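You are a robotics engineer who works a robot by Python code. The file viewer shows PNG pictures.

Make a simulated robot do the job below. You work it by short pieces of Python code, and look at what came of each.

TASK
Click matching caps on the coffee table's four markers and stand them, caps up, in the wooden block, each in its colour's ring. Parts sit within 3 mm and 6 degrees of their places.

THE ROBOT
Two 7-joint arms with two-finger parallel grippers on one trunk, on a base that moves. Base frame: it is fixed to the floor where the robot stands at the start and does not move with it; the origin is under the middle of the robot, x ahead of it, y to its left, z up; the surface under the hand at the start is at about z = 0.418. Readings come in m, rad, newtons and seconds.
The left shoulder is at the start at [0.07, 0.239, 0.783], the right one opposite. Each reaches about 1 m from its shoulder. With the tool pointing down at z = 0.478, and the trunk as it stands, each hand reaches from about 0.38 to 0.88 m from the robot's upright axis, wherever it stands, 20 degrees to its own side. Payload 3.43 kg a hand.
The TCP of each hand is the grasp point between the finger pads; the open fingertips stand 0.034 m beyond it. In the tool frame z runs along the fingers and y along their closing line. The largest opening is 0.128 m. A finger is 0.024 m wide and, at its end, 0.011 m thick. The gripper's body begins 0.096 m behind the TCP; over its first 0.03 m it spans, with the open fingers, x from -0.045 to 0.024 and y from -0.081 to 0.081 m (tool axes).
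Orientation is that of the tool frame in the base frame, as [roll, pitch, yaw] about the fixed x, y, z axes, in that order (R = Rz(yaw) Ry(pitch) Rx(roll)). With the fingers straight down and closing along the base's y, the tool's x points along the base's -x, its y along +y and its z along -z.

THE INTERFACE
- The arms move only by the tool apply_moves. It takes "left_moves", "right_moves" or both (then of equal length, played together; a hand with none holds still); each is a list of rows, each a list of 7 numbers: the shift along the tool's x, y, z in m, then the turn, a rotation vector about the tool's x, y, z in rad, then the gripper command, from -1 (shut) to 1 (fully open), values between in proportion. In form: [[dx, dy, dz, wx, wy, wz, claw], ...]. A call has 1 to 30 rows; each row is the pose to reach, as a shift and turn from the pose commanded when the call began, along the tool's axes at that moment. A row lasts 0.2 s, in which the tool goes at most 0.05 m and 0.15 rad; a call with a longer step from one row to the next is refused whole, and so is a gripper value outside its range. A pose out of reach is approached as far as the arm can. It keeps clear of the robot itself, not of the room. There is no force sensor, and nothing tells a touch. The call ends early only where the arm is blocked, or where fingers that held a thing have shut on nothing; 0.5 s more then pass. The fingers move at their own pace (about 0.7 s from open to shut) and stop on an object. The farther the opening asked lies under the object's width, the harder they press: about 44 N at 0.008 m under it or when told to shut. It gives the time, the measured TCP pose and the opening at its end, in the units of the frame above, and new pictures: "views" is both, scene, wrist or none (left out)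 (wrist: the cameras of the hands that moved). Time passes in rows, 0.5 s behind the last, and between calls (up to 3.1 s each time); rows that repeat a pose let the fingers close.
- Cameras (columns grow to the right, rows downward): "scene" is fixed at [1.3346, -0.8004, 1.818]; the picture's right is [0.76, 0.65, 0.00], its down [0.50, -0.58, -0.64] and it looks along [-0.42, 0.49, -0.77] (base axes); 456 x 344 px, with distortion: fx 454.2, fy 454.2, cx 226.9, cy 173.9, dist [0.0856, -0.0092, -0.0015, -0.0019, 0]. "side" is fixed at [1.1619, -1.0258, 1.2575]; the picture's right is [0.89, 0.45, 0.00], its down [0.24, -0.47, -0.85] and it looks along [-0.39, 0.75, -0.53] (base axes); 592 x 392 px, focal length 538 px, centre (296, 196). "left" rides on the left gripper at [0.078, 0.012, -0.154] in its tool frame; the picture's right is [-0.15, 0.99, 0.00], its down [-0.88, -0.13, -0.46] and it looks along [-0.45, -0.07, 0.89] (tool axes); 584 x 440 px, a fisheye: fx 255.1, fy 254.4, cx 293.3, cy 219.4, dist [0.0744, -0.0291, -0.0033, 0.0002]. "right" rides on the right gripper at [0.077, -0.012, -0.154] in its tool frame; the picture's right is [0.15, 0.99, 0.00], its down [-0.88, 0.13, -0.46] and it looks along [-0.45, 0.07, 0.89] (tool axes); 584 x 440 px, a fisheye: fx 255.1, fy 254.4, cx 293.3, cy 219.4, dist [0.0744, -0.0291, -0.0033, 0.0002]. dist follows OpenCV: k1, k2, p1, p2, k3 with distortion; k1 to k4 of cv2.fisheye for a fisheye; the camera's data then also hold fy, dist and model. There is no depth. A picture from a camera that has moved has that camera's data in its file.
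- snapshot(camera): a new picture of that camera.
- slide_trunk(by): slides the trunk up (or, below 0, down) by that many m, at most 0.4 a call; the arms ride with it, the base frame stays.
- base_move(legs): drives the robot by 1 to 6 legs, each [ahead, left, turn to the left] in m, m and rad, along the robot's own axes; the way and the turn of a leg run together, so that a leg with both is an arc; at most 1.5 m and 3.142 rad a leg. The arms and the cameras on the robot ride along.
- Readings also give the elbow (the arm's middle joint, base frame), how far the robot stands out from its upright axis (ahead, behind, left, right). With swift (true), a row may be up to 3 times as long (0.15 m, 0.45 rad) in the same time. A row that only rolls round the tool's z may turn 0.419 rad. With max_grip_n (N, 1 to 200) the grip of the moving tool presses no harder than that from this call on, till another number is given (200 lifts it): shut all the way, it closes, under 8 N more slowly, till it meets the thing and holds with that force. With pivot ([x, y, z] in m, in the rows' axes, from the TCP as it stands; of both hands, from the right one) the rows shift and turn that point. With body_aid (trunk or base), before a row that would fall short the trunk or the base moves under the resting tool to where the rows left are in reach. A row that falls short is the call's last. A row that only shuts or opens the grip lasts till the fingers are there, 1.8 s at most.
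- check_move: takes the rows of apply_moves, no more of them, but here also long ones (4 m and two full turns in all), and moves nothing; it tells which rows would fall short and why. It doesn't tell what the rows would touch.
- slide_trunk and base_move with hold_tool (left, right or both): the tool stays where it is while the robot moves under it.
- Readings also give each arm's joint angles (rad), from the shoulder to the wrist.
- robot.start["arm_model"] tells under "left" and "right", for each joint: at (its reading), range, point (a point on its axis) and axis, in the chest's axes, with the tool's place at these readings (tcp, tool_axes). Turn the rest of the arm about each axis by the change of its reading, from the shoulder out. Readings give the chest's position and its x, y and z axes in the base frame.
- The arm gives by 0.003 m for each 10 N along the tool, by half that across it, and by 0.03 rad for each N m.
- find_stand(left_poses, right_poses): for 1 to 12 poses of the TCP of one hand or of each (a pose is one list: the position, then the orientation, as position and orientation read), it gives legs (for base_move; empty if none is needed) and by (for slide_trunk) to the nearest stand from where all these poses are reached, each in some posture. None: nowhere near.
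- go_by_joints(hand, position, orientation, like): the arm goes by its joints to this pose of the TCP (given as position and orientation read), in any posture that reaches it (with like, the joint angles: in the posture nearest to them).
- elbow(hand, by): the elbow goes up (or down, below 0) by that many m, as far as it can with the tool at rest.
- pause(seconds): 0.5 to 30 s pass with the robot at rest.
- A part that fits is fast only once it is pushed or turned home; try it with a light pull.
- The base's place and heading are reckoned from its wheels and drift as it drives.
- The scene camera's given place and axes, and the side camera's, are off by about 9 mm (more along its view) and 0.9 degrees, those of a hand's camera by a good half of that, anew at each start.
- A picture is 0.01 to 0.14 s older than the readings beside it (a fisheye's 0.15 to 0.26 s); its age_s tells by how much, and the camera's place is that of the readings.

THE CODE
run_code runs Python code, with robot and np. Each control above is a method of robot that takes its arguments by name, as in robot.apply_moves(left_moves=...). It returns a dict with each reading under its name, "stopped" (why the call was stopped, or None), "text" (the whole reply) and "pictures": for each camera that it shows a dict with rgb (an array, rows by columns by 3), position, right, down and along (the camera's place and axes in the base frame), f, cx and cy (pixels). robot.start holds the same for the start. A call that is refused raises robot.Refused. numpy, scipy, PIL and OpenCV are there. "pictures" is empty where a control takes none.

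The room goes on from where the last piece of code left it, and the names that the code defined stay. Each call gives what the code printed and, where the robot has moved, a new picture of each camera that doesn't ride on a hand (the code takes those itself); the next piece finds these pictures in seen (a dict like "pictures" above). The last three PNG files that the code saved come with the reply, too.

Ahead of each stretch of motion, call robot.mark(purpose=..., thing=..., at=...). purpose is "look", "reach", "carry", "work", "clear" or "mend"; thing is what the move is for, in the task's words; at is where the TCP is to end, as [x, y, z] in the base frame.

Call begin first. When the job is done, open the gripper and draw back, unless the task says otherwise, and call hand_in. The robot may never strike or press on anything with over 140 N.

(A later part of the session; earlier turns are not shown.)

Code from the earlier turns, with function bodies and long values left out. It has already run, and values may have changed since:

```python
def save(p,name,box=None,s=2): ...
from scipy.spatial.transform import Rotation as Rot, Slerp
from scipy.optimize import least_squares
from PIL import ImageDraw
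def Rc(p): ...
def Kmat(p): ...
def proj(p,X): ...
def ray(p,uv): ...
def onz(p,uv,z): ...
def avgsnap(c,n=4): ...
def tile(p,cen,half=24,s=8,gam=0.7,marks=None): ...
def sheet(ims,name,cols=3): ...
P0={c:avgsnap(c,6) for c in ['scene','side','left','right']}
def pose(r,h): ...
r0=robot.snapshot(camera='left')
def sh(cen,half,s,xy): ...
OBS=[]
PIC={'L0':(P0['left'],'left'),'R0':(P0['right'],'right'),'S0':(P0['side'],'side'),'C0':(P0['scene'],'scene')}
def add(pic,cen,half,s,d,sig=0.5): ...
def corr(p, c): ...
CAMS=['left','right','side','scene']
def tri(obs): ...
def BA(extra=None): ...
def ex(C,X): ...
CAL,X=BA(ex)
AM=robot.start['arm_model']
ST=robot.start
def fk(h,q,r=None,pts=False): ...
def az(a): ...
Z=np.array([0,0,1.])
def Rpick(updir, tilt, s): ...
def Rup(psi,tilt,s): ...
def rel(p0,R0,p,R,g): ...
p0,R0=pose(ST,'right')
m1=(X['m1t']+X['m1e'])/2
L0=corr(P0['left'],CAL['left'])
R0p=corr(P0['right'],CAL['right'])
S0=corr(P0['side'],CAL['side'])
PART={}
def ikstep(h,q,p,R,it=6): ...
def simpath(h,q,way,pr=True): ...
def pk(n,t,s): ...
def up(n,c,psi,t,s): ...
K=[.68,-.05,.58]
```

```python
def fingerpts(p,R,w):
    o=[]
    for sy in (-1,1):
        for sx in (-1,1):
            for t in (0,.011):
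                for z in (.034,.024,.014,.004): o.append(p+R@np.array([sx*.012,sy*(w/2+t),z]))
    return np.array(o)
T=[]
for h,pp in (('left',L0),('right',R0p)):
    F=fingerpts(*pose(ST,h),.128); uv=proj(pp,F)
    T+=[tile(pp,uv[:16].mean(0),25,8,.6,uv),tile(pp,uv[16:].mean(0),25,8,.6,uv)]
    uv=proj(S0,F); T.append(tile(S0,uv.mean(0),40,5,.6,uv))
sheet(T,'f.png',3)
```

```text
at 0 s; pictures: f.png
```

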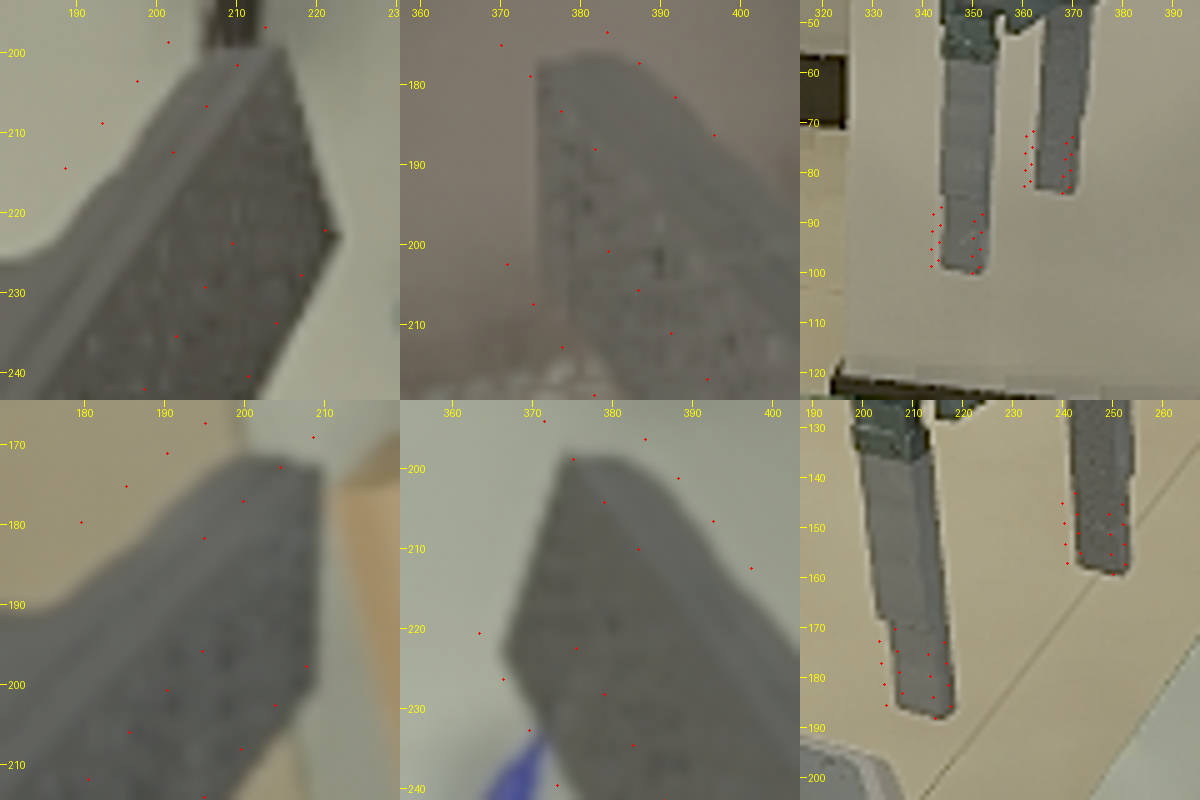

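```python
FIX=[] # pic, p,R, sx, y, uv, sig
def rc(c): return (int(round(c[0])),int(round(c[1])))
for h,pp,k,d,ds in (('left',L0,'L0',[(285,47),(342,237),(537,63),(536,255)],[(963,270),(1055,191)]),('right',R0p,'R0',[(324,465),(318,685),(562,456),(499,655)],[(925,713),(1103,569)])):
    p,R=pose(ST,h); F=fingerpts(p,R,.128); uv=proj(pp,F); cs=[rc(uv[:16].mean(0))]*2+[rc(uv[16:].mean(0))]*2
    for c,xy,(sx,sy) in zip(cs,d,[(1,-1),(-1,-1),(1,1),(-1,1)]): FIX.append((k,p,R,sx,sy*.064,np.array(sh(c,25,8,xy)),.5))
    c=rc(proj(S0,F).mean(0))
    for xy,sy in zip(ds,(-1,1)): FIX.append(('S0',p,R,0,sy*.0695,np.array(sh(c,40,5,xy)),.5))
def BA(extra=None,jit=False,verbose=False):
    global WX,JIT
    names=sorted({o[1] for o in OBS}); X0=[]
    for n in names:
        ob=[(PIC[o[0]][0],o[2]) for o in OBS if o[1]==n]
        X0.append(X[n] if n in X else tri(ob) if len(ob)>1 else onz(ob[0][0],ob[0][1],.42)[0])
    jk=[k for k in PIC if PIC[k][1] in('left','right')] if jit else []
    n0=25+6*len(jk)
    def un(x): return {c:x[6*i:6*i+6] for i,c in enumerate(CAMS)},dict(zip(names,x[n0:].reshape(-1,3)))
    def pics(x):
        C,_=un(x); J=dict(zip(jk,x[25:n0].reshape(-1,6)))
        return {k:corr(p,C[c]+J.get(k,0)) for k,(p,c) in PIC.items()}
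    def f(x):
        C,XX=un(x); pp=pics(x); res=[]
        for k in pp:
            oo=[(XX[o[1]],o[2],o[3]) for o in OBS if o[0]==k]+[(o[1]+o[2]@np.array([o[3]*x[24],o[4],.034]),o[5],o[6]) for o in FIX if o[0]==k]
            if oo: res+=list(((proj(pp[k],[o[0] for o in oo])-np.array([o[1] for o in oo]))/np.array([o[2] for o in oo])[:,None]).ravel())
        for c in CAMS:
            s=.55 if c in('left','right') else 1
            res+=list(C[c][:3]/(np.array([.005,.005,.008])*s))+list(C[c][3:]/(.009*s))
        res+=list((x[25:n0].reshape(-1,6)/np.array([.0003]*3+[.001]*3)).ravel())
        if extra: res+=extra(C,XX)
        return np.array(res)
    s=least_squares(f,np.r_[np.ravel([CAL[c] for c in CAMS]),.011,np.zeros(n0-25),np.ravel(X0)],x_scale=.005,loss='soft_l1')
    WX=s.x[24]; print('cost',s.cost,len(s.fun),'wx',WX); JIT=dict(zip(jk,s.x[25:n0].reshape(-1,6)))
    C,XX=un(s.x); pp=pics(s.x)
    for o in OBS:
        e=proj(pp[o[0]],XX[o[1]])[0]-o[2]
        if np.linalg.norm(e)>2.2*o[3]: print('  outl',o[0],o[1],e.round(1))
    if verbose:
        for o in FIX: print('  fix',o[0],(proj(pp[o[0]],o[1]+o[2]@np.array([o[3]*WX,o[4],.034]))[0]-o[5]).round(1))
    return C,XX
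CAL,X=BA(ex,True,True)
for k in CAL: print(k,CAL[k])
for k in X: print(k,X[k])

CMD={h:pose(ST,h) for h in('left','right')}; GR={'left':1.,'right':1.}; LAST=ST
def claw(w): return float(np.clip(w/.064-1,-1,1))
def path(h,way,vs=.042,vr=.13,blend=.03,ease=True):
    # way: list of (p,R,g); returns dense, corner-rounded samples and their cost (in rows)
    pts=[(CMD[h][0],CMD[h][1],GR[h])]+list(way); Ps=[];Qs=[];Gs=[]
    for (a,Ra,ga),(b,Rb,gb) in zip(pts[:-1],pts[1:]):
        rv=Rot.from_matrix(Rb@Ra.T).as_rotvec(); n=int(max(np.linalg.norm(b-a)/.002,np.linalg.norm(rv)/.006,3))
        t=np.arange(n)/n; Ps+=list(a+(b-a)*t[:,None]); Gs+=list(ga+(gb-ga)*t); Qs+=list((Rot.from_rotvec(rv*t[:,None])*Rot.from_matrix(Ra)).as_quat())
    Ps.append(pts[-1][0]);Gs.append(pts[-1][2]);Qs.append(Rot.from_matrix(pts[-1][1]).as_quat())
    for i in range(1,len(Qs)):
        if Qs[i]@Qs[i-1]<0: Qs[i]=-Qs[i]
    A=np.c_[Ps,Qs,Gs]; B=A.copy(); w=int(blend/.002)
    for i in range(len(A)):
        k=min(w,i,len(A)-1-i); B[i]=A[i-k:i+k+1].mean(0)
    r=Rot.from_quat(B[:,3:7]); c=np.r_[0,np.cumsum(np.maximum(np.linalg.norm(np.diff(B[:,:3],axis=0),axis=1)/vs,(r[1:]*r[:-1].inv()).magnitude()/vr)+1e-6)]
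    return B,c
def rows_of(h,B,c,n,ease=True):
    v=np.ones(n)
    if ease and n>=4: v[0]=.5; v[-1]=.4
    s=np.cumsum(v)/v.sum()*c[-1]; A=np.stack([np.interp(s,c,B[:,j]) for j in range(8)],1)
    return [(a[:3],Rot.from_quat(a[3:7]).as_matrix(),float(np.clip(a[7],-1,1))) for a in A]
def play(seq,check=False,**kw):
    global LAST
    a={h+'_moves':[[float(v) for v in rel(*CMD[h],*w)] for w in s] for h,s in seq.items()}
    if check: r=robot.check_move(**a); print(len(list(a.values())[0]),r['text']); return r
    r=robot.apply_moves(**a,**kw); LAST=r
    for h,s in seq.items():
        CMD[h]=(s[-1][0].copy(),s[-1][1].copy()); GR[h]=s[-1][2]
    rep(r)
    return r
def rep(r):
    print('t',r['time'],'stopped',r['stopped'],'base',r['robot x, y, heading'],'chest',r['chest position'])
    if r['stopped']: print(r['text'])
    for h in('left','right'):
        p,R=pose(r,h); print(' ',h,p,'err mm',((p-CMD[h][0])*1e3).round(1),'mrad',(Rot.from_matrix(R@CMD[h][1].T).as_rotvec()*1e3).round(0),'w',r[h+'_grip_width'],'q',np.round(r[h+'_joint angles'],2),'elb',np.round(r[h+'_elbow'],2))
def plan(left=None,right=None,n=None,**kw):
    pa={h:path(h,w,**kw) for h,w in(('left',left),('right',right)) if w}
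    m=max(c[-1] for B,c in pa.values()); N=int(np.ceil(m+1.1)) if m>2 else int(np.ceil(m)); N=max(N,n or 1)
    return {h:rows_of(h,B,c,N) for h,(B,c) in pa.items()}
def go(left=None,right=None,n=None,check=False,pk={},**kw): return play(plan(left,right,n,**pk),check,**kw)
def cam(c,n=3):
    return avgsnap(c,n)
def cc(p,c): return corr(p,CAL[c])
for i in '1234':
    d=X['m%st'%i]-X['m%se'%i]; PART['m'+i]=((X['m%st'%i]+X['m%se'%i])/2,np.degrees(np.arctan2(d[1],d[0]))); PART['c'+i]=(X['c'+i].copy(),PART['c'+i][1])
K=[.70,-.06,.55]
way=[]
for m,h in [('m1','h4'),('m2','h3'),('m4','h2'),('m3','h1')]:
    way+=[pk(m,27,-1),up('K',K,35,27,-1),up(h,X[h]+Z*.03,20,27,-1)]
print(simpath('right',ST['right_joint angles'],way)[1:])
way=[]
for m in ['c4','c2','c1','c3']:
    way+=[pk(m,15,-1),up('K',np.array(K)+Z*.06,-75,15,-1)]
print(simpath('left',ST['left_joint angles'],way)[1:])
```

```text
cost 22.74499317575659 234 wx 0.011188877561006491
  fix L0 [ 0.1 -0.3]
  fix L0 [ 0.1 -0.1]
  fix L0 [-0.5 -0. ]
  fix L0 [0.2 1.7]
  fix S0 [-0.1 -0. ]
  fix S0 [-0.2 -0.3]
  fix R0 [0.  0.6]
  fix R0 [-0.1 -0.1]
  fix R0 [-0.1 -0.1]
  fix R0 [-0.  -0.3]
  fix S0 [ 0.1 -0.5]
  fix S0 [ 0.1 -0.1]
left [-0.0029  0.0004 -0.0005  0.0062 -0.0072 -0.0031]
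right [ 0.0001 -0.0025  0.0071 -0.0003  0.0093 -0.0135]
side [-0.0077 -0.0036 -0.0024  0.0048 -0.007   0.0081]
scene [-0.0006 -0.0001  0.0033 -0.0079 -0.0017  0.009 ]
bb1 [ 0.6187 -0.2507  0.4185]
bb2 [ 0.6407 -0.3294  0.418 ]
bb3 [ 0.8413 -0.2707  0.418 ]
bb4 [ 0.819 -0.192  0.418]
bt1 [ 0.6174 -0.2501  0.468 ]
bt2 [ 0.6404 -0.3288  0.468 ]
bt3 [ 0.8419 -0.2702  0.468 ]
bt4 [ 0.8176 -0.1912  0.468 ]
c1 [ 0.6073 -0.012   0.4263]
c2 [0.4973 0.1057 0.4272]
c3 [0.6055 0.2099 0.4258]
c4 [0.7237 0.1405 0.4282]
h1 [ 0.6602 -0.2807  0.4681]
h2 [ 0.7063 -0.2672  0.468 ]
h3 [ 0.7522 -0.2537  0.468 ]
h4 [ 0.7978 -0.2399  0.468 ]
m1e [ 0.5152 -0.1686  0.4269]
m1t [ 0.637  -0.1792  0.427 ]
m2e [ 0.8492 -0.0196  0.427 ]
m2t [ 0.7269 -0.003   0.4268]
m3e [0.7296 0.226  0.4271]
m3t [0.608  0.2434 0.4268]
m4e [0.4349 0.358  0.427 ]
m4t [0.4582 0.2365 0.4269]
m1     [ 1.46  0.5  -1.72  1.36  1.9  -1.63  0.93] err 0.000 rot  28 minj6 1.63 elb [ 0.46 -0.41  0.74] wr [ 0.7  -0.18  0.66]
K      [ 1.2   0.75 -1.41  2.07  0.43 -0.83  1.02] err 0.000 rot  97 minj6 0.83 elb [ 0.38 -0.51  0.67] wr [ 0.51 -0.19  0.67]
h4     [ 1.08  0.89 -1.32  1.77  0.42 -0.63  0.97] err 0.000 rot  15 minj6 0.63 elb [ 0.33 -0.55  0.65] wr [ 0.58 -0.32  0.62]
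m2     [ 1.46  0.16 -1.72  1.26  1.04 -1.25 -1.77] err 0.000 rot 160 minj6 0.53 elb [ 0.49 -0.28  0.73] wr [0.67 0.   0.66]
K      [ 0.79  0.6  -0.84  2.07  0.55 -1.04  0.53] err 0.000 rot 150 minj6 0.98 elb [ 0.35 -0.46  0.54] wr [ 0.51 -0.19  0.67]
h3     [ 0.64  0.83 -0.72  1.92  0.53 -0.82  0.56] err 0.000 rot  15 minj6 0.82 elb [ 0.27 -0.54  0.55] wr [ 0.53 -0.33  0.62]
m4     [ 0.87 -0.21 -1.11  1.57  0.94 -1.6   2.83] err 0.000 rot 125 minj6 0.99 elb [ 0.4  -0.12  0.53] wr [0.47 0.18 0.66]
K      [ 1.31  0.76 -1.56  2.07  0.38 -0.79  1.14] err 0.000 rot 135 minj6 0.79 elb [ 0.39 -0.51  0.7 ] wr [ 0.51 -0.19  0.67]
h2     [ 1.06  1.09 -1.4   2.05  0.25 -0.67  1.18] err 0.000 rot  15 minj6 0.67 elb [ 0.27 -0.6   0.68] wr [ 0.49 -0.35  0.62]
m3     [ 1.44 -0.34 -1.75  1.04  1.05 -1.39 -1.52] err 0.000 rot 160 minj6 0.68 elb [ 0.46 -0.07  0.72] wr [0.55 0.25 0.66]
K      [ 0.81  0.61 -0.87  2.07  0.55 -1.02  0.56] err 0.000 rot 150 minj6 1.02 elb [ 0.35 -0.47  0.55] wr [ 0.51 -0.19  0.67]
h1     [ 0.46  1.03 -0.67  2.17  0.44 -0.8   0.74] err 0.000 rot  15 minj6 0.80 elb [ 0.2  -0.6   0.58] wr [ 0.44 -0.36  0.62]
(np.float64(50.17268768537846), np.float64(3.89440073724735e-07))
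c4     [ 1.48  0.16 -1.73  0.77  1.69 -1.65  0.23] err 0.000 rot  26 minj6 1.64 elb [0.5  0.28 0.74] wr [0.79 0.12 0.68]
K      [ 1.04  0.52 -1.01  1.63  1.76 -0.66 -0.65] err 0.000 rot 102 minj6 0.66 elb [0.41 0.43 0.6 ] wr [0.63 0.19 0.68]
c2     [ 1.53  0.38 -1.81  2.03  1.38 -1.62 -0.16] err 0.000 rot  94 minj6 0.73 elb [0.48 0.37 0.76] wr [0.48 0.04 0.68]
K      [ 1.05  0.53 -1.03  1.63  1.77 -0.65 -0.65] err 0.000 rot  94 minj6 0.65 elb [0.41 0.43 0.61] wr [0.63 0.19 0.68]
c1     [ 1.29  0.28 -1.4   1.43  1.53 -1.52  1.98] err 0.000 rot 141 minj6 0.58 elb [0.48 0.33 0.67] wr [0.65 0.04 0.68]
K      [ 1.15  0.57 -1.2   1.63  1.92 -0.53 -0.71] err 0.000 rot 141 minj6 0.37 elb [0.42 0.44 0.64] wr [0.63 0.19 0.68]
c3     [ 1.37  0.67 -1.52  1.53  1.68 -1.52  1.45] err 0.000 rot 132 minj6 0.45 elb [0.42 0.48 0.71] wr [0.66 0.25 0.68]
K      [ 1.08  0.54 -1.09  1.63  1.82 -0.61 -0.67] err 0.000 rot 132 minj6 0.54 elb [0.41 0.44 0.62] wr [0.63 0.19 0.68]
(np.float64(41.72546427711549), np.float64(4.939634332866568e-07))
at 0 s; pictures: none, as the robot has not moved
```

```python
ZT=.418
def grasp(c,updir,t,clear=.0012,xg=-.004):
    R=Rpick(updir,t,-1); tr=np.radians(t)
    ztcp=ZT+clear+.034*np.cos(tr)+.012*np.sin(tr)
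    zg=(ztcp+xg*np.sin(tr)-c[2])/np.cos(tr)
    return np.array(c)-R@np.array([xg,0,zg]),R
gR,RR=grasp(PART['m1'][0],PART['m1'][1],26); gL,RL=grasp(PART['c4'][0],-21,18)
print(gR,gL)
robot.mark(purpose='reach',thing='black marker and black cap',at=list(gR))
r=go(left=[(gL+Z*.09,RL,claw(.055)),(gL+Z*.045,RL,claw(.05))],right=[(gR+Z*.09,RR,claw(.055)),(gR+Z*.045,RR,claw(.05))])
ST1=r
P1={c:cam(c,4) for c in('left','right','side')}
save(P1['left'],'l.png');save(P1['right'],'r.png')
```

```text
[ 0.5853 -0.1747  0.455 ] [0.728  0.1388 0.4552]
t 3.5 stopped None base [-0.0008, -0.0012, -0.002] chest [0.0039, -0.0011, 0.7827]
  left [0.728  0.1414 0.4998] err mm [-0.   2.6 -0.4] mrad [ 1. -4. -2.] w 0.0518 q [ 1.52  0.17 -1.65  0.78  1.67 -1.77  0.24] elb [0.5  0.28 0.76]
  right [ 0.5856 -0.174   0.4979] err mm [ 0.3  0.7 -2.1] mrad [-1. -1.  1.] w 0.0519 q [ 1.5   0.53 -1.64  1.44  1.9  -1.7   1.01] elb [ 0.46 -0.43  0.75]
at 4 s; pictures: scene, side, l.png, r.png
```

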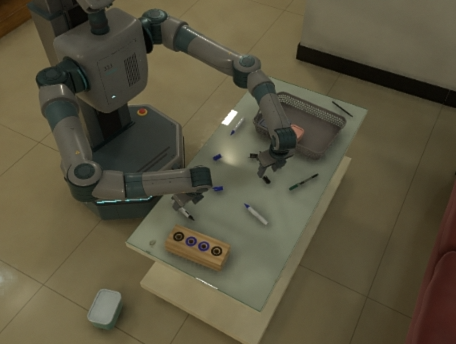

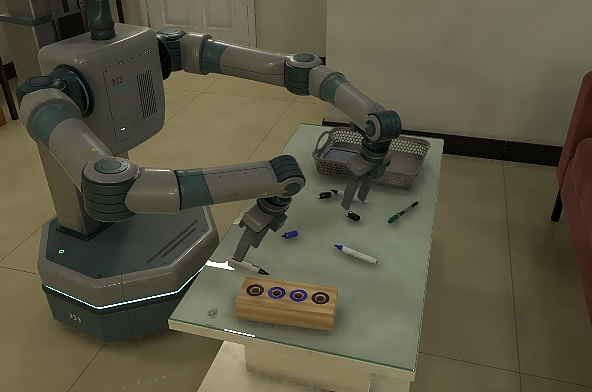

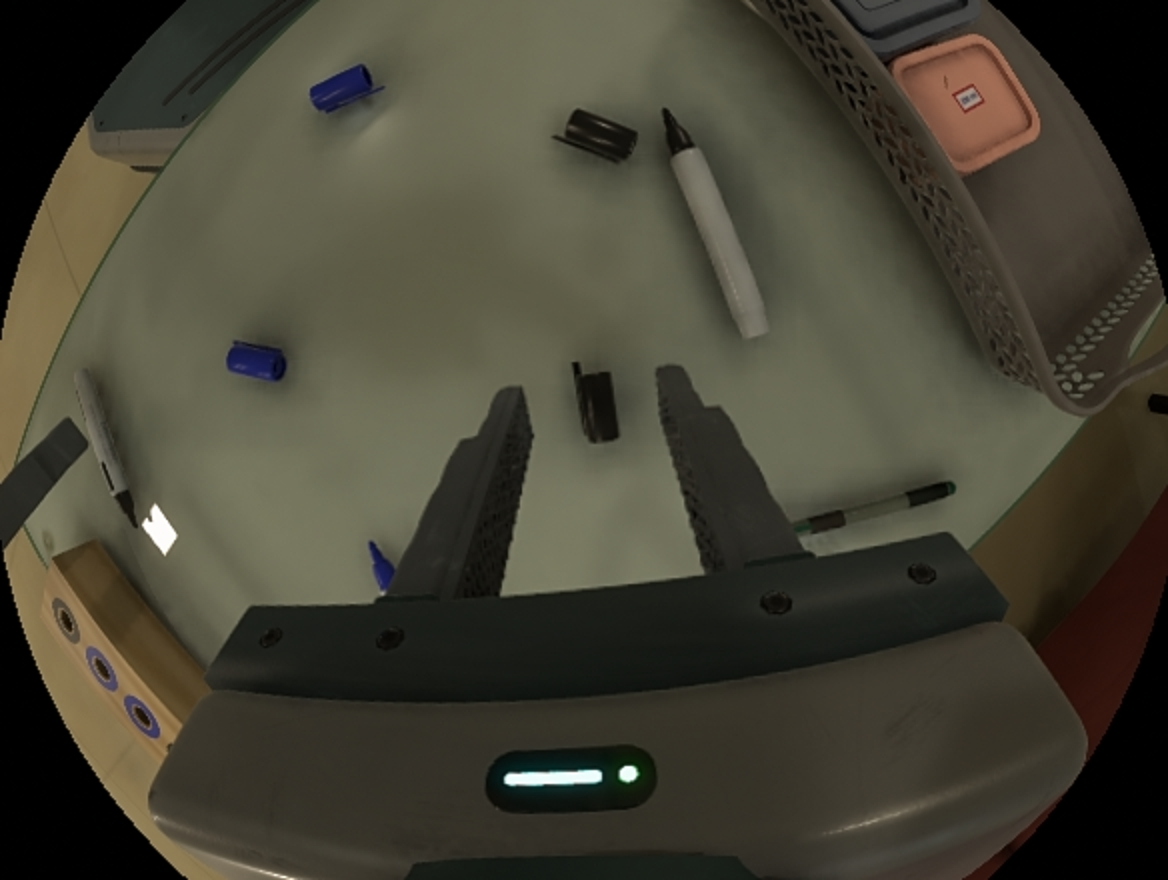

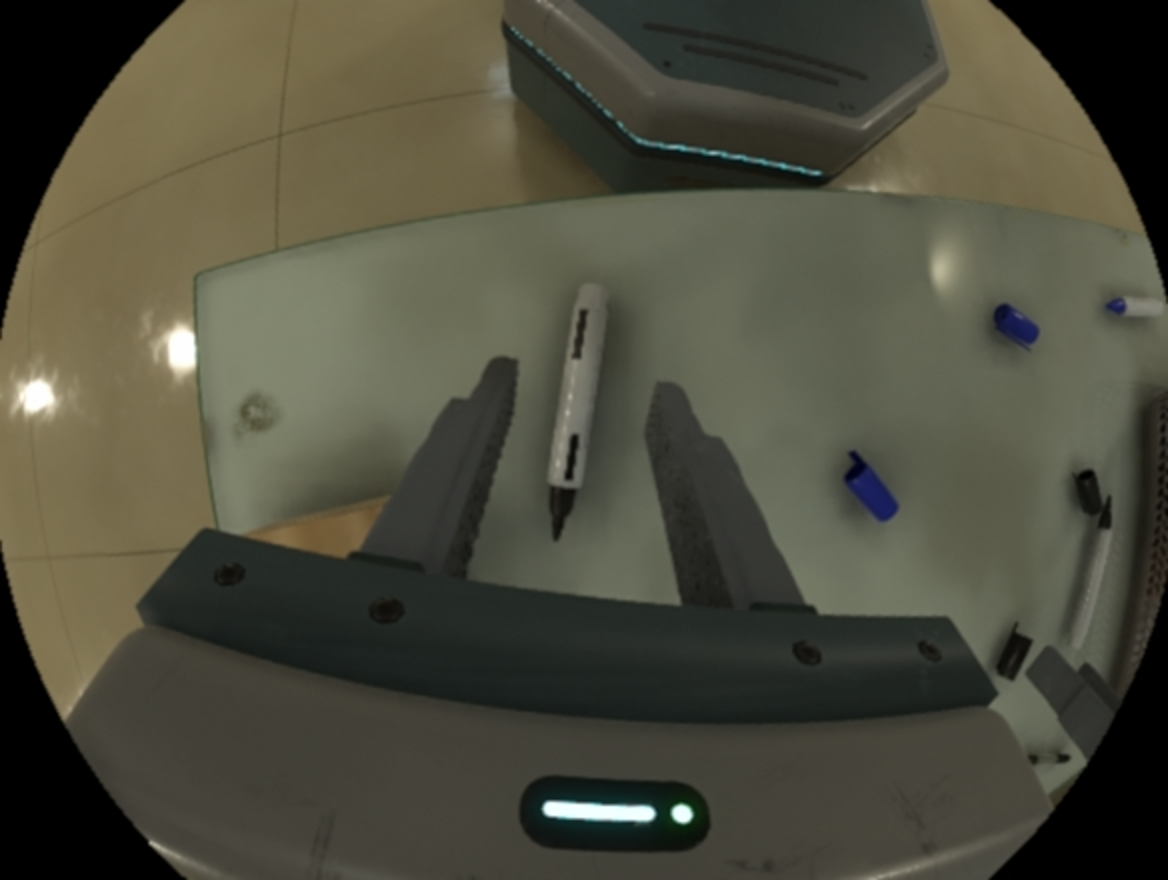

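```python
L1=cc(P1['left'],'left'); R1=cc(P1['right'],'right')
for h in('left','right'):
    for st,pp in((ST,P0),(ST1,P1)):
        p,R=pose(st,h); print(h,R.T@(pp[h]['position']-p),(R.T@Rc(pp[h])).ravel())
def autot(p,names,half=20,s=8,gam=.55):
    T=[];C={}
    for n in names:
        uv=proj(p,X[n])[0]; C[n]=rc(uv); im=tile(p,uv,half,s,gam,uv); ImageDraw.Draw(im).text((2*half*s-40,2*half*s-14),n,fill='red'); T.append(im)
    return T,C
T,CL1=autot(L1,['c1','c2','c3','c4','m1t','m1e','m2t','m3t','m3e','h1','h2','h3'],25,8); sheet(T,'a.png',4)
T,CR1=autot(R1,['c1','c2','c3','c4','m1t','m1e','m3t','m4t'],25,8); sheet(T,'b.png',4)
```

```text
left [ 0.0775  0.0137 -0.1538] [-0.1471 -0.8795 -0.4528  0.9891 -0.1317 -0.0656 -0.0019 -0.4575  0.8892]
left [ 0.077   0.012  -0.1539] [-0.1468 -0.8805 -0.4509  0.9892 -0.1316 -0.0652 -0.0021 -0.4555  0.8903]
right [ 0.0752 -0.0113 -0.1549] [ 0.1464 -0.8803 -0.4512  0.9892  0.1303  0.067  -0.0003 -0.4562  0.8899]
right [ 0.0777 -0.0112 -0.1545] [ 0.1443 -0.8808 -0.4511  0.9895  0.1283  0.0659 -0.0002 -0.4558  0.89  ]
at 4 s; pictures: a.png, b.png
```

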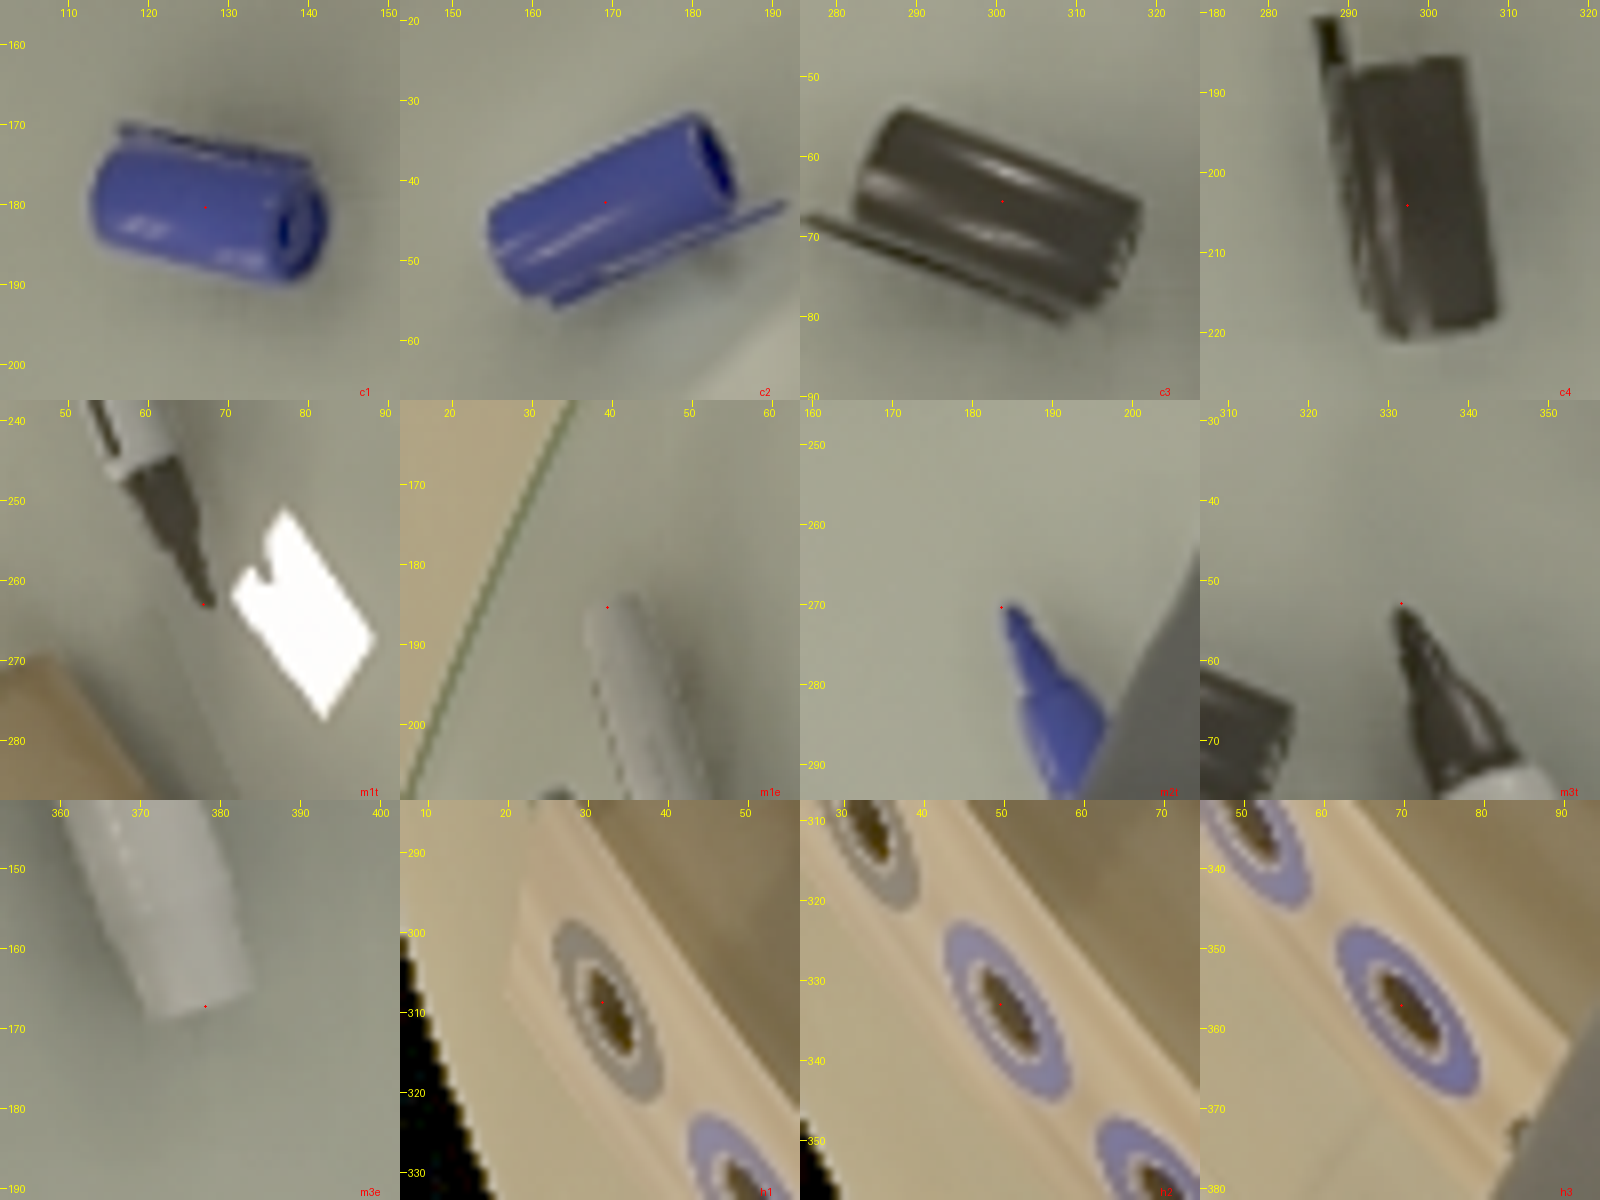

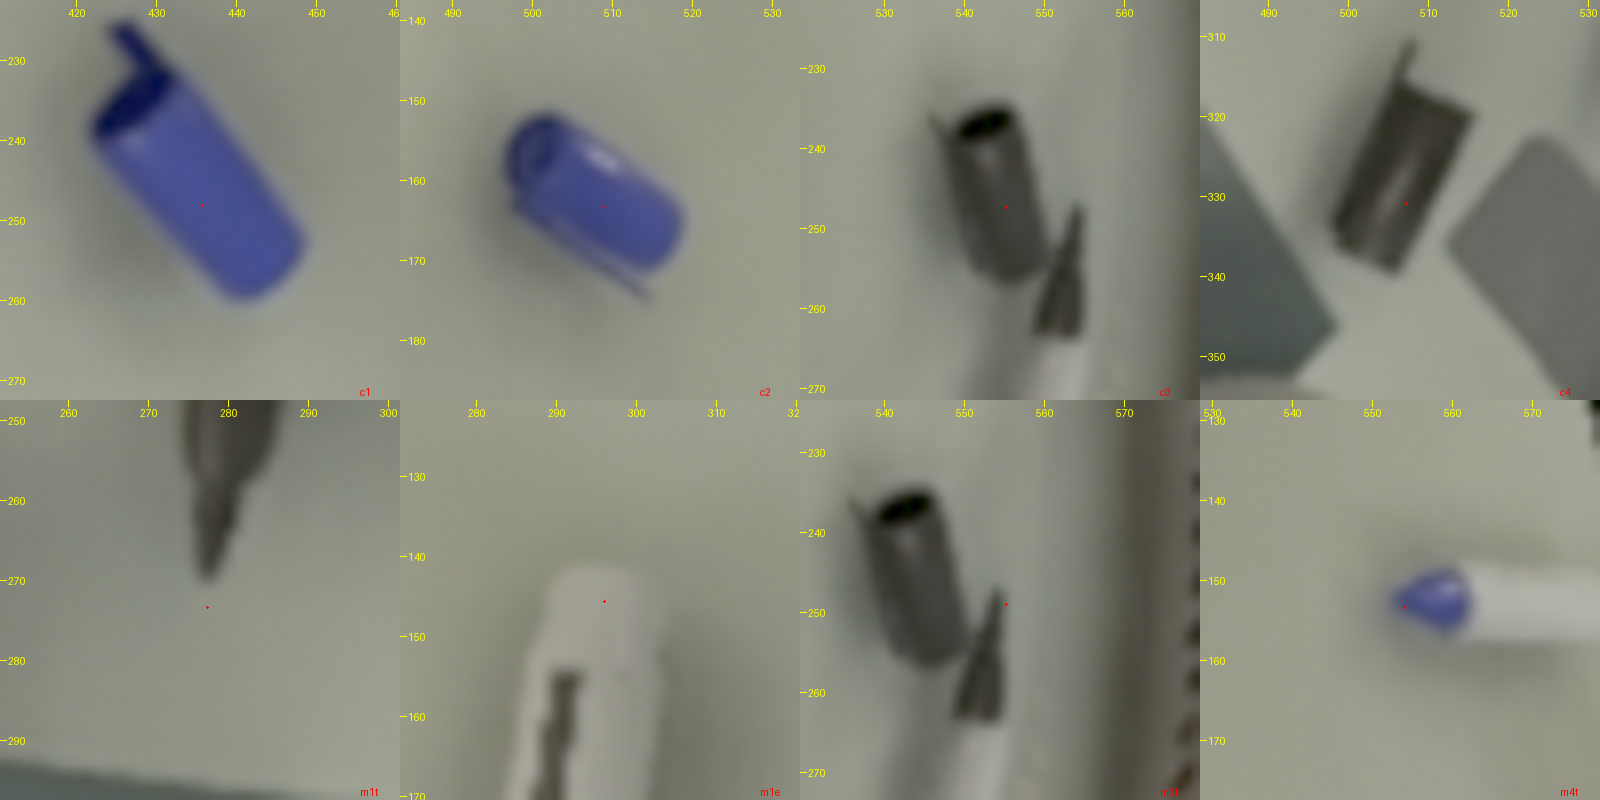

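```python
def orth(R): U,_,Vt=np.linalg.svd(R); return U@Vt
LOG=[(ST,P0,{h:pose(ST,h) for h in CMD}),(ST1,P1,dict(CMD))]
TN={}
for h,t in(('left',[.078,.012,-.154]),('right',[.077,-.012,-.154])):
    TN[h]=(np.array(t),orth(sum(pose(s,h)[1].T@Rc(p[h]) for s,p,c in LOG)))
def tcp_of(p,h):
    R=orth(Rc(p))@TN[h][1].T; return p['position']-R@TN[h][0],R
for h in TN:
    a,Ra=tcp_of(P0[h],h); b,Rb=tcp_of(P1[h],h)
    print(h,'cam move',np.array(rel(a,Ra,b,Rb,0)),'\n cmd',np.array(rel(*pose(ST,h),*CMD[h],0)),'\n read',np.array(rel(*pose(ST,h),*pose(ST1,h),0)))
    print(' fk',np.array(rel(*fk(h,ST[h+'_joint angles'],ST),*fk(h,ST1[h+'_joint angles'],ST1),0)))
    print(a,Rot.from_matrix(Ra).as_euler('xyz'),b)
    for i in range(2): q=robot.snapshot(camera=h)['pictures'][h]; print(q['position'],q['along'])
print(ST1['text'])
```

```text
left cam move [-0.0835 -0.1921  0.2463 -0.0623  0.3065  0.365   0.    ] 
 cmd [-0.0838 -0.1928  0.2454 -0.0598  0.3079  0.3637  0.    ] 
 read [-0.0838 -0.1903  0.2459 -0.0619  0.3043  0.3652  0.    ]
 fk [-0.0827 -0.1918  0.2461 -0.0605  0.306   0.3648  0.    ]
[0.6455 0.3337 0.7455] [-3.1398 -0.0019 -3.1411] [0.7287 0.1411 0.4994]
[0.7077 0.1616 0.6699] [ 0.1237 -0.115  -0.9857]
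[0.7077 0.1616 0.6699] [ 0.1237 -0.115  -0.9857]
right cam move [-0.0168  0.0254  0.2358 -0.0204  0.4532  0.0864  0.    ] 
 cmd [-0.0187  0.0248  0.2335 -0.0214  0.4536  0.0854  0.    ] 
 read [-0.019   0.0255  0.2357 -0.0205  0.4528  0.0842  0.    ]
 fk [-0.0175  0.0253  0.2339 -0.0223  0.4504  0.0845  0.    ]
[ 0.5684 -0.1983  0.7345] [-3.14    0.0002 -3.1399] [ 0.5852 -0.1733  0.4986]
[ 0.5824 -0.1849  0.6708] [ 0.0216  0.0638 -0.9977]
[ 0.5824 -0.1849  0.6708] [ 0.0216  0.0638 -0.9977]
time: 3.5
left_position: [0.728, 0.1414, 0.4998]
left_orientation: [3.139, -0.311, 2.774]
left_grip_width: 0.0518
left_joint angles: [1.524, 0.169, -1.653, 0.775, 1.67, -1.773, 0.241]
left_elbow: [0.4994, 0.2782, 0.7603]
right_position: [0.5856, -0.174, 0.4979]
right_orientation: [-3.141, -0.453, 3.056]
right_grip_width: 0.0519
right_joint angles: [1.499, 0.531, -1.637, 1.442, 1.899, -1.703, 1.007]
right_elbow: [0.4564, -0.4285, 0.7517]
left joints allow a turn about the tool's z of: [3.142, -2.793]
right joints allow a turn about the tool's z of: [2.094, -4.014]
trunk travel left (down, up): [-0.263, 0.677]
robot x, y, heading: [-0.0008, -0.0012, -0.002]
stands out: [0.858, 0.299, 0.355, 0.504]
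chest position: [0.0039, -0.0011, 0.7827]
chest axes: [[1.0, 0.0, -0.0052], [0.0, 1.0, 0.0005], [0.0052, -0.0005, 1.0]]
at 4 s; pictures: none, as the robot has not moved
```

```python
def fuse():
    global DEL,FP
    FP=[{} for _ in LOG]; DEL={}
    for h in('left','right'):
        TN[h]=(TN[h][0],orth(sum(pose(s,h)[1].T@Rc(p[h]) for s,p,c in LOG)))
        E=[]
        for s,p,c in LOG:
            a,Ra=pose(s,h); b,Rb=tcp_of(p[h],h)
            E.append(np.r_[(a+b)/2-c[h][0],Rot.from_matrix(orth(Ra+Rb)@c[h][1].T).as_rotvec()])
        E=np.array(E); ok=[i for i in range(len(E)) if i not in LOADED]; DEL[h]=E[ok].mean(0)
        for i,(s,p,c) in enumerate(LOG):
            e=DEL[h]+(E[i]-DEL[h])*(1 if i in LOADED else np.array([.55]*3+[.8]*3))
            FP[i][h]=(c[h][0]+e[:3],Rot.from_rotvec(e[3:]).as_matrix()@c[h][1])
        DEL[h+'E']=E
LOADED=set(); fuse(); print(DEL)
def handpic(p,h,T,c=None):
    q=dict(p); R=T[1]@TN[h][1]; q['position']=T[0]+T[1]@TN[h][0]; q['right'],q['down'],q['along']=R.T
    return corr(q,CAL[h] if c is None else c)
def view(i,c): return handpic(LOG[i][1][c],c,FP[i][c]) if c in TN else cc(LOG[i][1][c],c)
CN={'L':'left','R':'right','S':'side','C':'scene'}
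# tool points: (pic, hand, sx, y, uv, sig)
FX=[(o[0],'left' if o[1][1]>0 else 'right',o[3],o[4],o[5],o[6]) for o in FIX]
def BA(extra=None,verbose=False):
    global WX,CAL,X,FP
    fuse()
    names=sorted({o[1] for o in OBS}); X0=[]
    for n in names:
        ob=[(view(int(o[0][1:]),CN[o[0][0]]),o[2]) for o in OBS if o[1]==n]
        X0.append(X[n] if n in X else tri(ob) if len(ob)>1 else onz(ob[0][0],ob[0][1],.42)[0])
    keys=sorted({o[0] for o in OBS+FX})
    jk=sorted({(int(k[1:]),CN[k[0]]) for k in keys if k[0] in 'LR'}|{(int(o[0][1:]),o[1]) for o in FX}); n0=25+6*len(jk)
    OO={k:([o for o in OBS if o[0]==k],[o for o in FX if o[0]==k]) for k in keys}
    def un(x):
        T={k:(FP[k[0]][k[1]][0]+j[:3],Rot.from_rotvec(j[3:]).as_matrix()@FP[k[0]][k[1]][1]) for k,j in zip(jk,x[25:n0].reshape(-1,6))}
        return {c:x[6*i:6*i+6] for i,c in enumerate(CAMS)},dict(zip(names,x[n0:].reshape(-1,3))),T
    def f(x,pr=False):
        C,XX,T=un(x); res=[]
        for k in keys:
            i=int(k[1:]); c=CN[k[0]]; p=handpic(P0[c],c,T[i,c],C[c]) if c in TN else corr(P0[c],C[c])
            oo=[(XX[o[1]],o[2],o[3],o[1]) for o in OO[k][0]]+[(T[i,o[1]][0]+T[i,o[1]][1]@np.array([o[2]*x[24],o[3],.034]),o[4],o[5],'fix') for o in OO[k][1]]
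            e=proj(p,[o[0] for o in oo])-np.array([o[1] for o in oo]); res+=list((e/np.array([o[2] for o in oo])[:,None]).ravel())
            if pr:
                for ee,o in zip(e,oo):
                    if np.linalg.norm(ee)>2*o[2]: print('  outl',k,o[3],ee.round(1))
        for c in CAMS:
            s=.55 if c in TN else 1
            res+=list(C[c][:3]/(np.array([.005,.005,.009])*s))+list(C[c][3:]/(.009*s))
        res+=list((x[25:n0].reshape(-1,6)/np.array([.0004]*3+[.0008]*3)).ravel())
        if extra: res+=extra(C,XX)
        return np.array(res)
    s=least_squares(f,np.r_[np.ravel([CAL[c] for c in CAMS]),.011,np.zeros(n0-25),np.ravel(X0)],x_scale=.005,loss='soft_l1')
    WX=s.x[24]; print('cost',s.cost,len(s.fun),'wx',WX); f(s.x,True)
    CAL,XX,T=un(s.x); X.update(XX)
    for (i,h),t in T.items(): FP[i][h]=t
    for k in CAL: print(k,CAL[k])
    if verbose:
        for k in XX: print(k,XX[k])
def addt(pic,C,d,half=25,s=8,sig=.5):
    for n,xy in d.items(): OBS.append((pic,n,np.array(sh(C[n],half,s,xy)),sig))
addt('L1',CL1,{'c1':(208,213),'c2':(613,204),'c3':(998,209),'c4':(1422,196),'m1t':(212,607),'m1e':(610,603),'m2t':(1009,603),'m3t':(1399,606),'m3e':(201,1003),'h1':(608,1011),'h2':(1008,1011),'h3':(1409,1011)})
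addt('R1',CR1,{'c1':(198,186),'c2':(594,191),'c3':(997,194),'c4':(1402,180),'m1t':(208,581),'m1e':(604,577),'m3t':(1000,588),'m4t':(1392,599)})
def ex(C,X):
    zb=np.mean([X[n][2] for n in ['bb1','bb2','bb3','bb4']])
    r=[(X[n][2]-zb)/.0003 for n in ['bb1','bb2','bb3','bb4']]+[(zb-.418)/.002]
    g=[n for n in X if n[0]=='m']; zm=np.mean([X[n][2] for n in g]); r+=[(X[n][2]-zm)/.0003 for n in g]+[(zm-zb-.008)/.0005]
    r+=[(X[n][2]-zm)/.0005 for n in X if n[0]=='c']
    g=[n for n in X if n[0]=='h' or n[:2]=='bt']; zm=np.mean([X[n][2] for n in g]); r+=[(X[n][2]-zm)/.0003 for n in g]
    return r
BA(ex,True)
T=[]
for h in TN:
    pp=view(1,h); uv=proj(pp,fingerpts(*FP[1][h],ST1[h+'_grip_width'])); T.append(tile(pp,(295,205),70,6,.55,uv))
sheet(T,'f.png',2)
sheet([tile(P1['left'],(355,112),64,9,.6)],'a.png',1)
```

```text
{'left': array([ 0.0003,  0.0016, -0.0004,  0.0007, -0.002 , -0.001 ]), 'leftE': array([[ 0.0004,  0.0008, -0.0001, -0.0001, -0.0006, -0.0001],
       [ 0.0003,  0.0024, -0.0007,  0.0015, -0.0034, -0.0018]]), 'right': array([ 0.0005,  0.0007, -0.0007, -0.0004, -0.0004,  0.0007]), 'rightE': array([[ 0.0009,  0.0004,  0.0004,  0.    , -0.0001,  0.0006],
       [ 0.0001,  0.001 , -0.0018, -0.0009, -0.0006,  0.0009]])}
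cost 29.878996906955166 292 wx 0.011192181109718684
  outl L0 fix [0.2 1.7]
left [-0.0016  0.0006 -0.0004  0.0061 -0.006  -0.0022]
right [ 0.0005 -0.0002  0.0069  0.0007  0.0102 -0.0142]
side [-0.005  -0.0034 -0.0055  0.0043 -0.0083  0.0078]
scene [-0.0004  0.0003  0.0016 -0.0081 -0.0013  0.0074]
bb1 [ 0.6193 -0.2503  0.4173]
bb2 [ 0.642  -0.3301  0.4173]
bb3 [ 0.8431 -0.271   0.4173]
bb4 [ 0.8195 -0.1906  0.4173]
bt1 [ 0.6181 -0.2498  0.4666]
bt2 [ 0.6412 -0.3288  0.4666]
bt3 [ 0.8432 -0.2697  0.4666]
bt4 [ 0.8187 -0.1906  0.4666]
c1 [ 0.6079 -0.0114  0.4252]
c2 [0.497  0.1072 0.4252]
c3 [0.6061 0.2104 0.425 ]
c4 [0.724  0.1434 0.4252]
h1 [ 0.6612 -0.2806  0.4667]
h2 [ 0.7074 -0.2669  0.4666]
h3 [ 0.7534 -0.2533  0.4666]
h4 [ 0.799  -0.2394  0.4666]
m1e [ 0.5145 -0.1682  0.4252]
m1t [ 0.6376 -0.1787  0.4252]
m2e [ 0.8504 -0.0185  0.4252]
m2t [ 0.7273 -0.0018  0.4252]
m3e [0.7297 0.2273 0.4253]
m3t [0.608  0.2448 0.4252]
m4e [0.4348 0.3596 0.4252]
m4t [0.4583 0.2376 0.4252]
at 4 s; pictures: f.png, a.png
```

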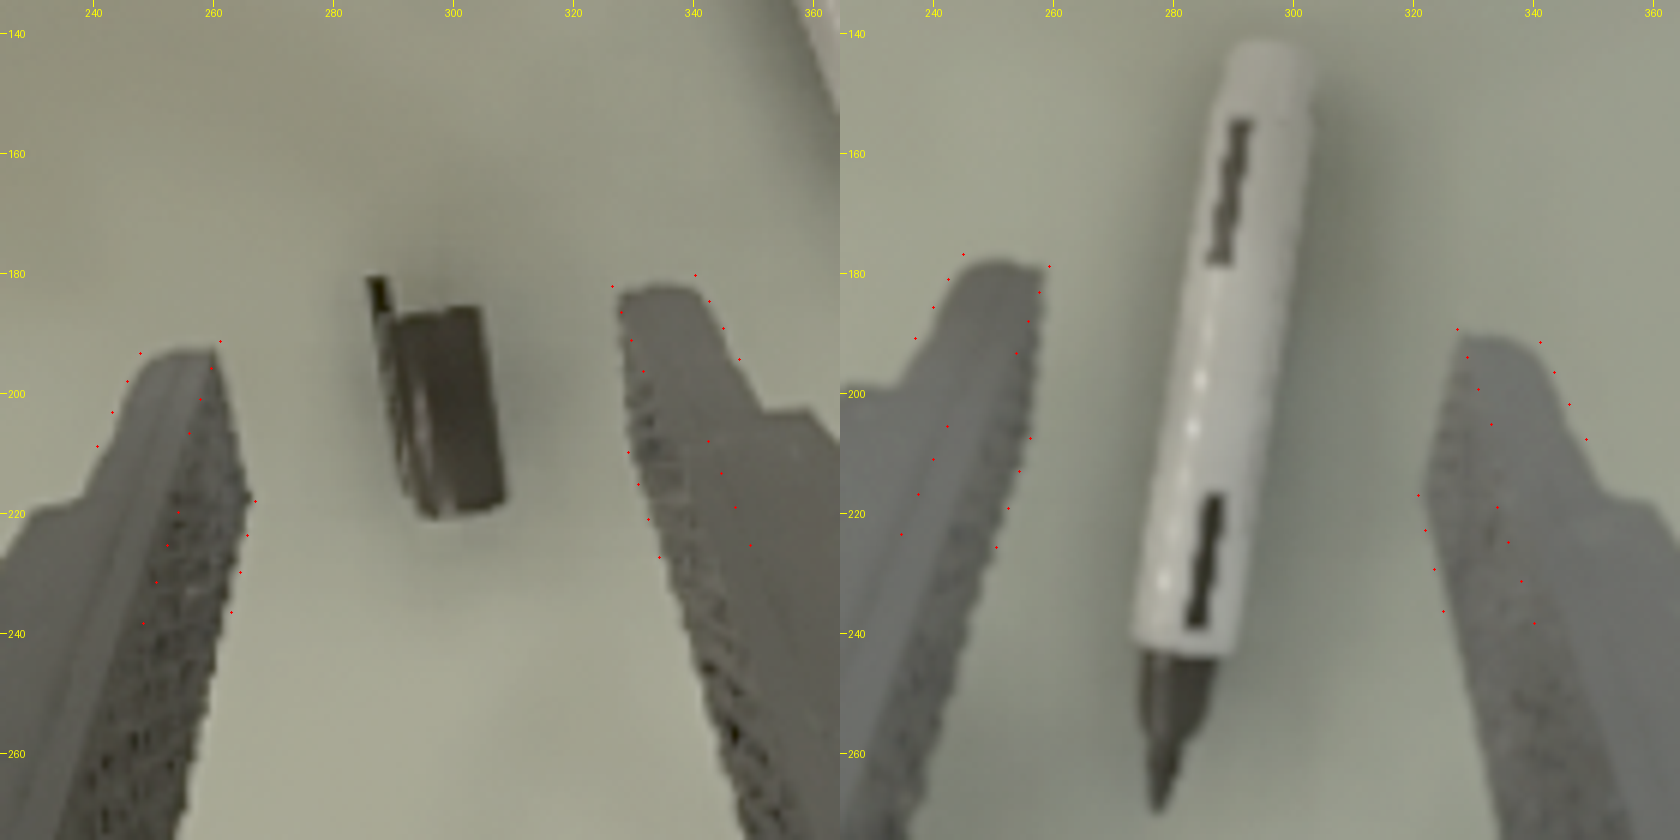

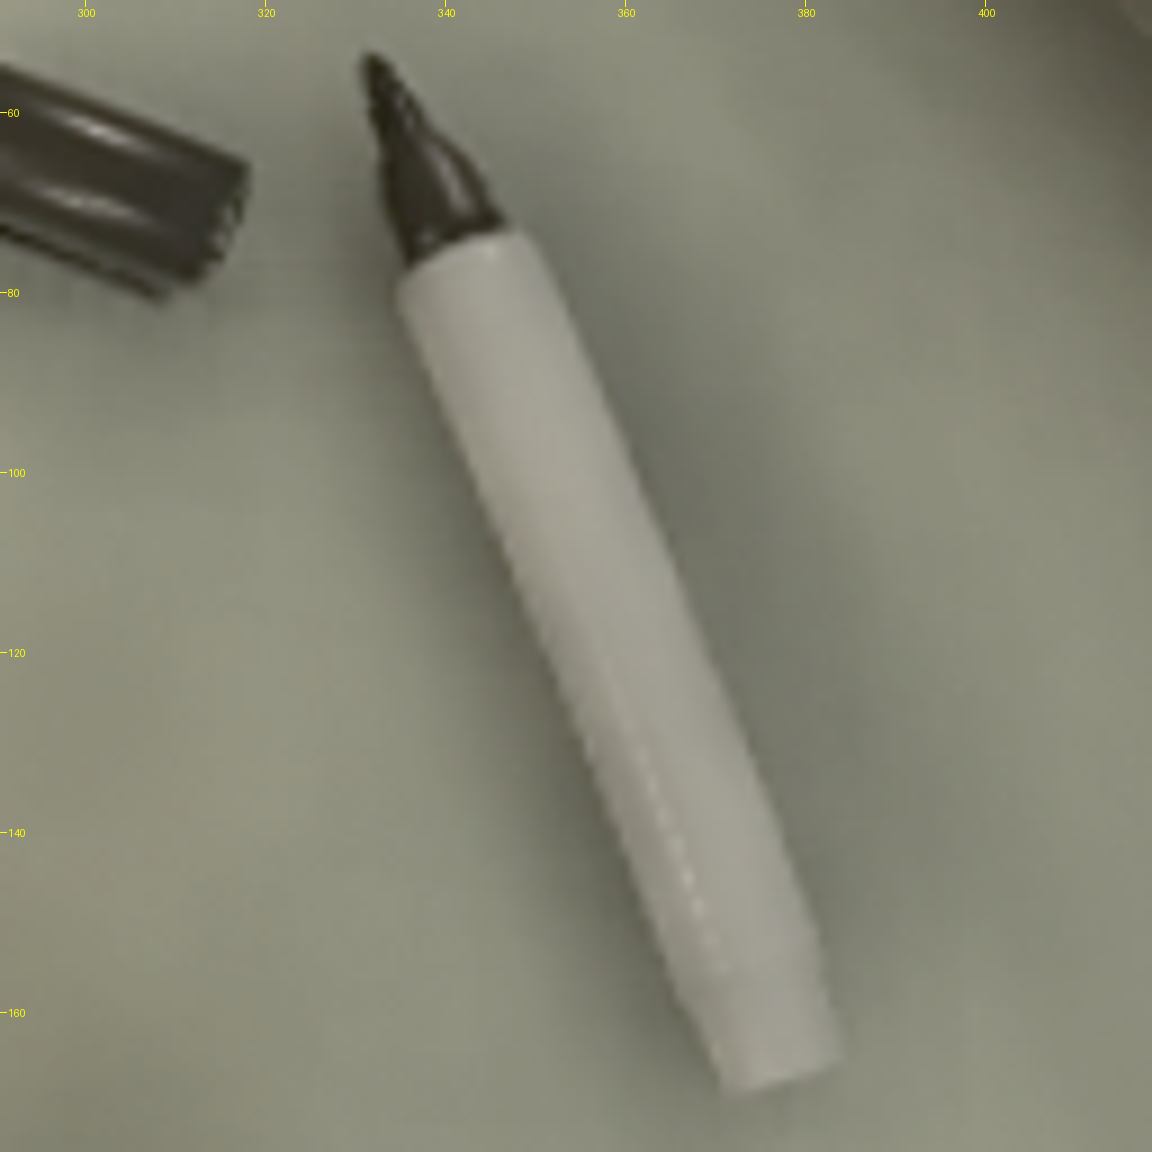

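```python
def sr(p,uv,a,u):
    # closest approach of a pixel ray to the axis a+s*u: returns s, signed distance
    o=[]
    for d in ray(p,uv):
        n=np.cross(d,u); n/=np.linalg.norm(n); w=p['position']-a
        s,t=np.linalg.lstsq(np.c_[u,-d],w,rcond=None)[0]; o.append((s,w@n))
    return np.array(o)
def unit(v): return np.array(v)/np.linalg.norm(v)
L1=view(1,'left'); R1=view(1,'right')
pts=[(372,52),(360,65),(385,58),(378,150),(428,128),(383,200),(472,160),(408,262),(506,225),(396,290),(535,240),(530,620),(690,560),(675,990),(822,945),(724,1093),(846,1058)]
print(sr(L1,[sh((355,112),64,9,q) for q in pts],X['m3e'],unit(X['m3t']-X['m3e']))*1e3)
pts=[(1157,815),(1140,652),(1221,657),(1132,635),(1235,652),(1172,380),(1279,385),(1213,115),(1313,120),(1231,50),(1307,58)]
print(sr(R1,[sh((295,205),70,6,q) for q in pts],X['m1e'],unit(X['m1t']-X['m1e']))*1e3)
pts=[(395,317),(481,306),(507,503),(420,518),(408,460),(367,277),(387,277),(402,490),(440,310),(463,517)]
print(sr(L1,[sh((295,205),70,6,q) for q in pts],X['c4'],az(-21))*1e3)
pts=[(903,107),(1143,204),(1095,309),(857,219),(802,217),(1066,326),(1127,262),(868,160)]
print(sr(L1,[sh(CL1['c3'],25,8,q) for q in pts],X['c3'],az(35))*1e3)
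```

```text
[[122.8216   0.3569]
 [121.9401  -1.4653]
 [121.5197   1.3789]
 [111.64    -3.6095]
 [111.7328   2.4156]
 [105.9299  -5.3809]
 [106.2058   5.3407]
 [ 98.1035  -5.6425]
 [ 97.7017   5.792 ]
 [ 95.6135  -8.0794]
 [ 94.8106   8.007 ]
 [ 55.6481  -8.4887]
 [ 55.4491   9.8878]
 [ 12.6193  -8.0984]
 [ 11.9063   8.4405]
 [  0.355   -6.8594]
 [ -0.3646   6.8391]]
[[123.5237   0.1838]
 [ 97.9827   6.4172]
 [ 96.961   -6.2774]
 [ 95.4902   8.0309]
 [ 95.8544  -8.3384]
 [ 55.0018   7.5186]
 [ 53.3705  -9.1492]
 [ 12.2366   7.3171]
 [ 10.6647  -8.4667]
 [  1.186    6.0567]
 [  0.6446  -6.1053]]
[[-16.1363   6.3252]
 [-15.9591  -7.5402]
 [ 16.2594  -7.3727]
 [ 16.736    6.9639]
 [  7.037    7.544 ]
 [-23.1214   9.8349]
 [-22.6647   6.6765]
 [ 11.7453   9.202 ]
 [-16.23    -0.9594]
 [ 17.5814   0.0198]]
[[-15.9798  -7.2941]
 [ 16.1957  -7.579 ]
 [ 16.1781   6.759 ]
 [-15.8218   7.9776]
 [-22.4628  10.325 ]
 [ 13.7969  10.1612]
 [ 17.3451  -0.1988]
 [-17.5062   0.5348]]
at 4 s; pictures: none, as the robot has not moved
```

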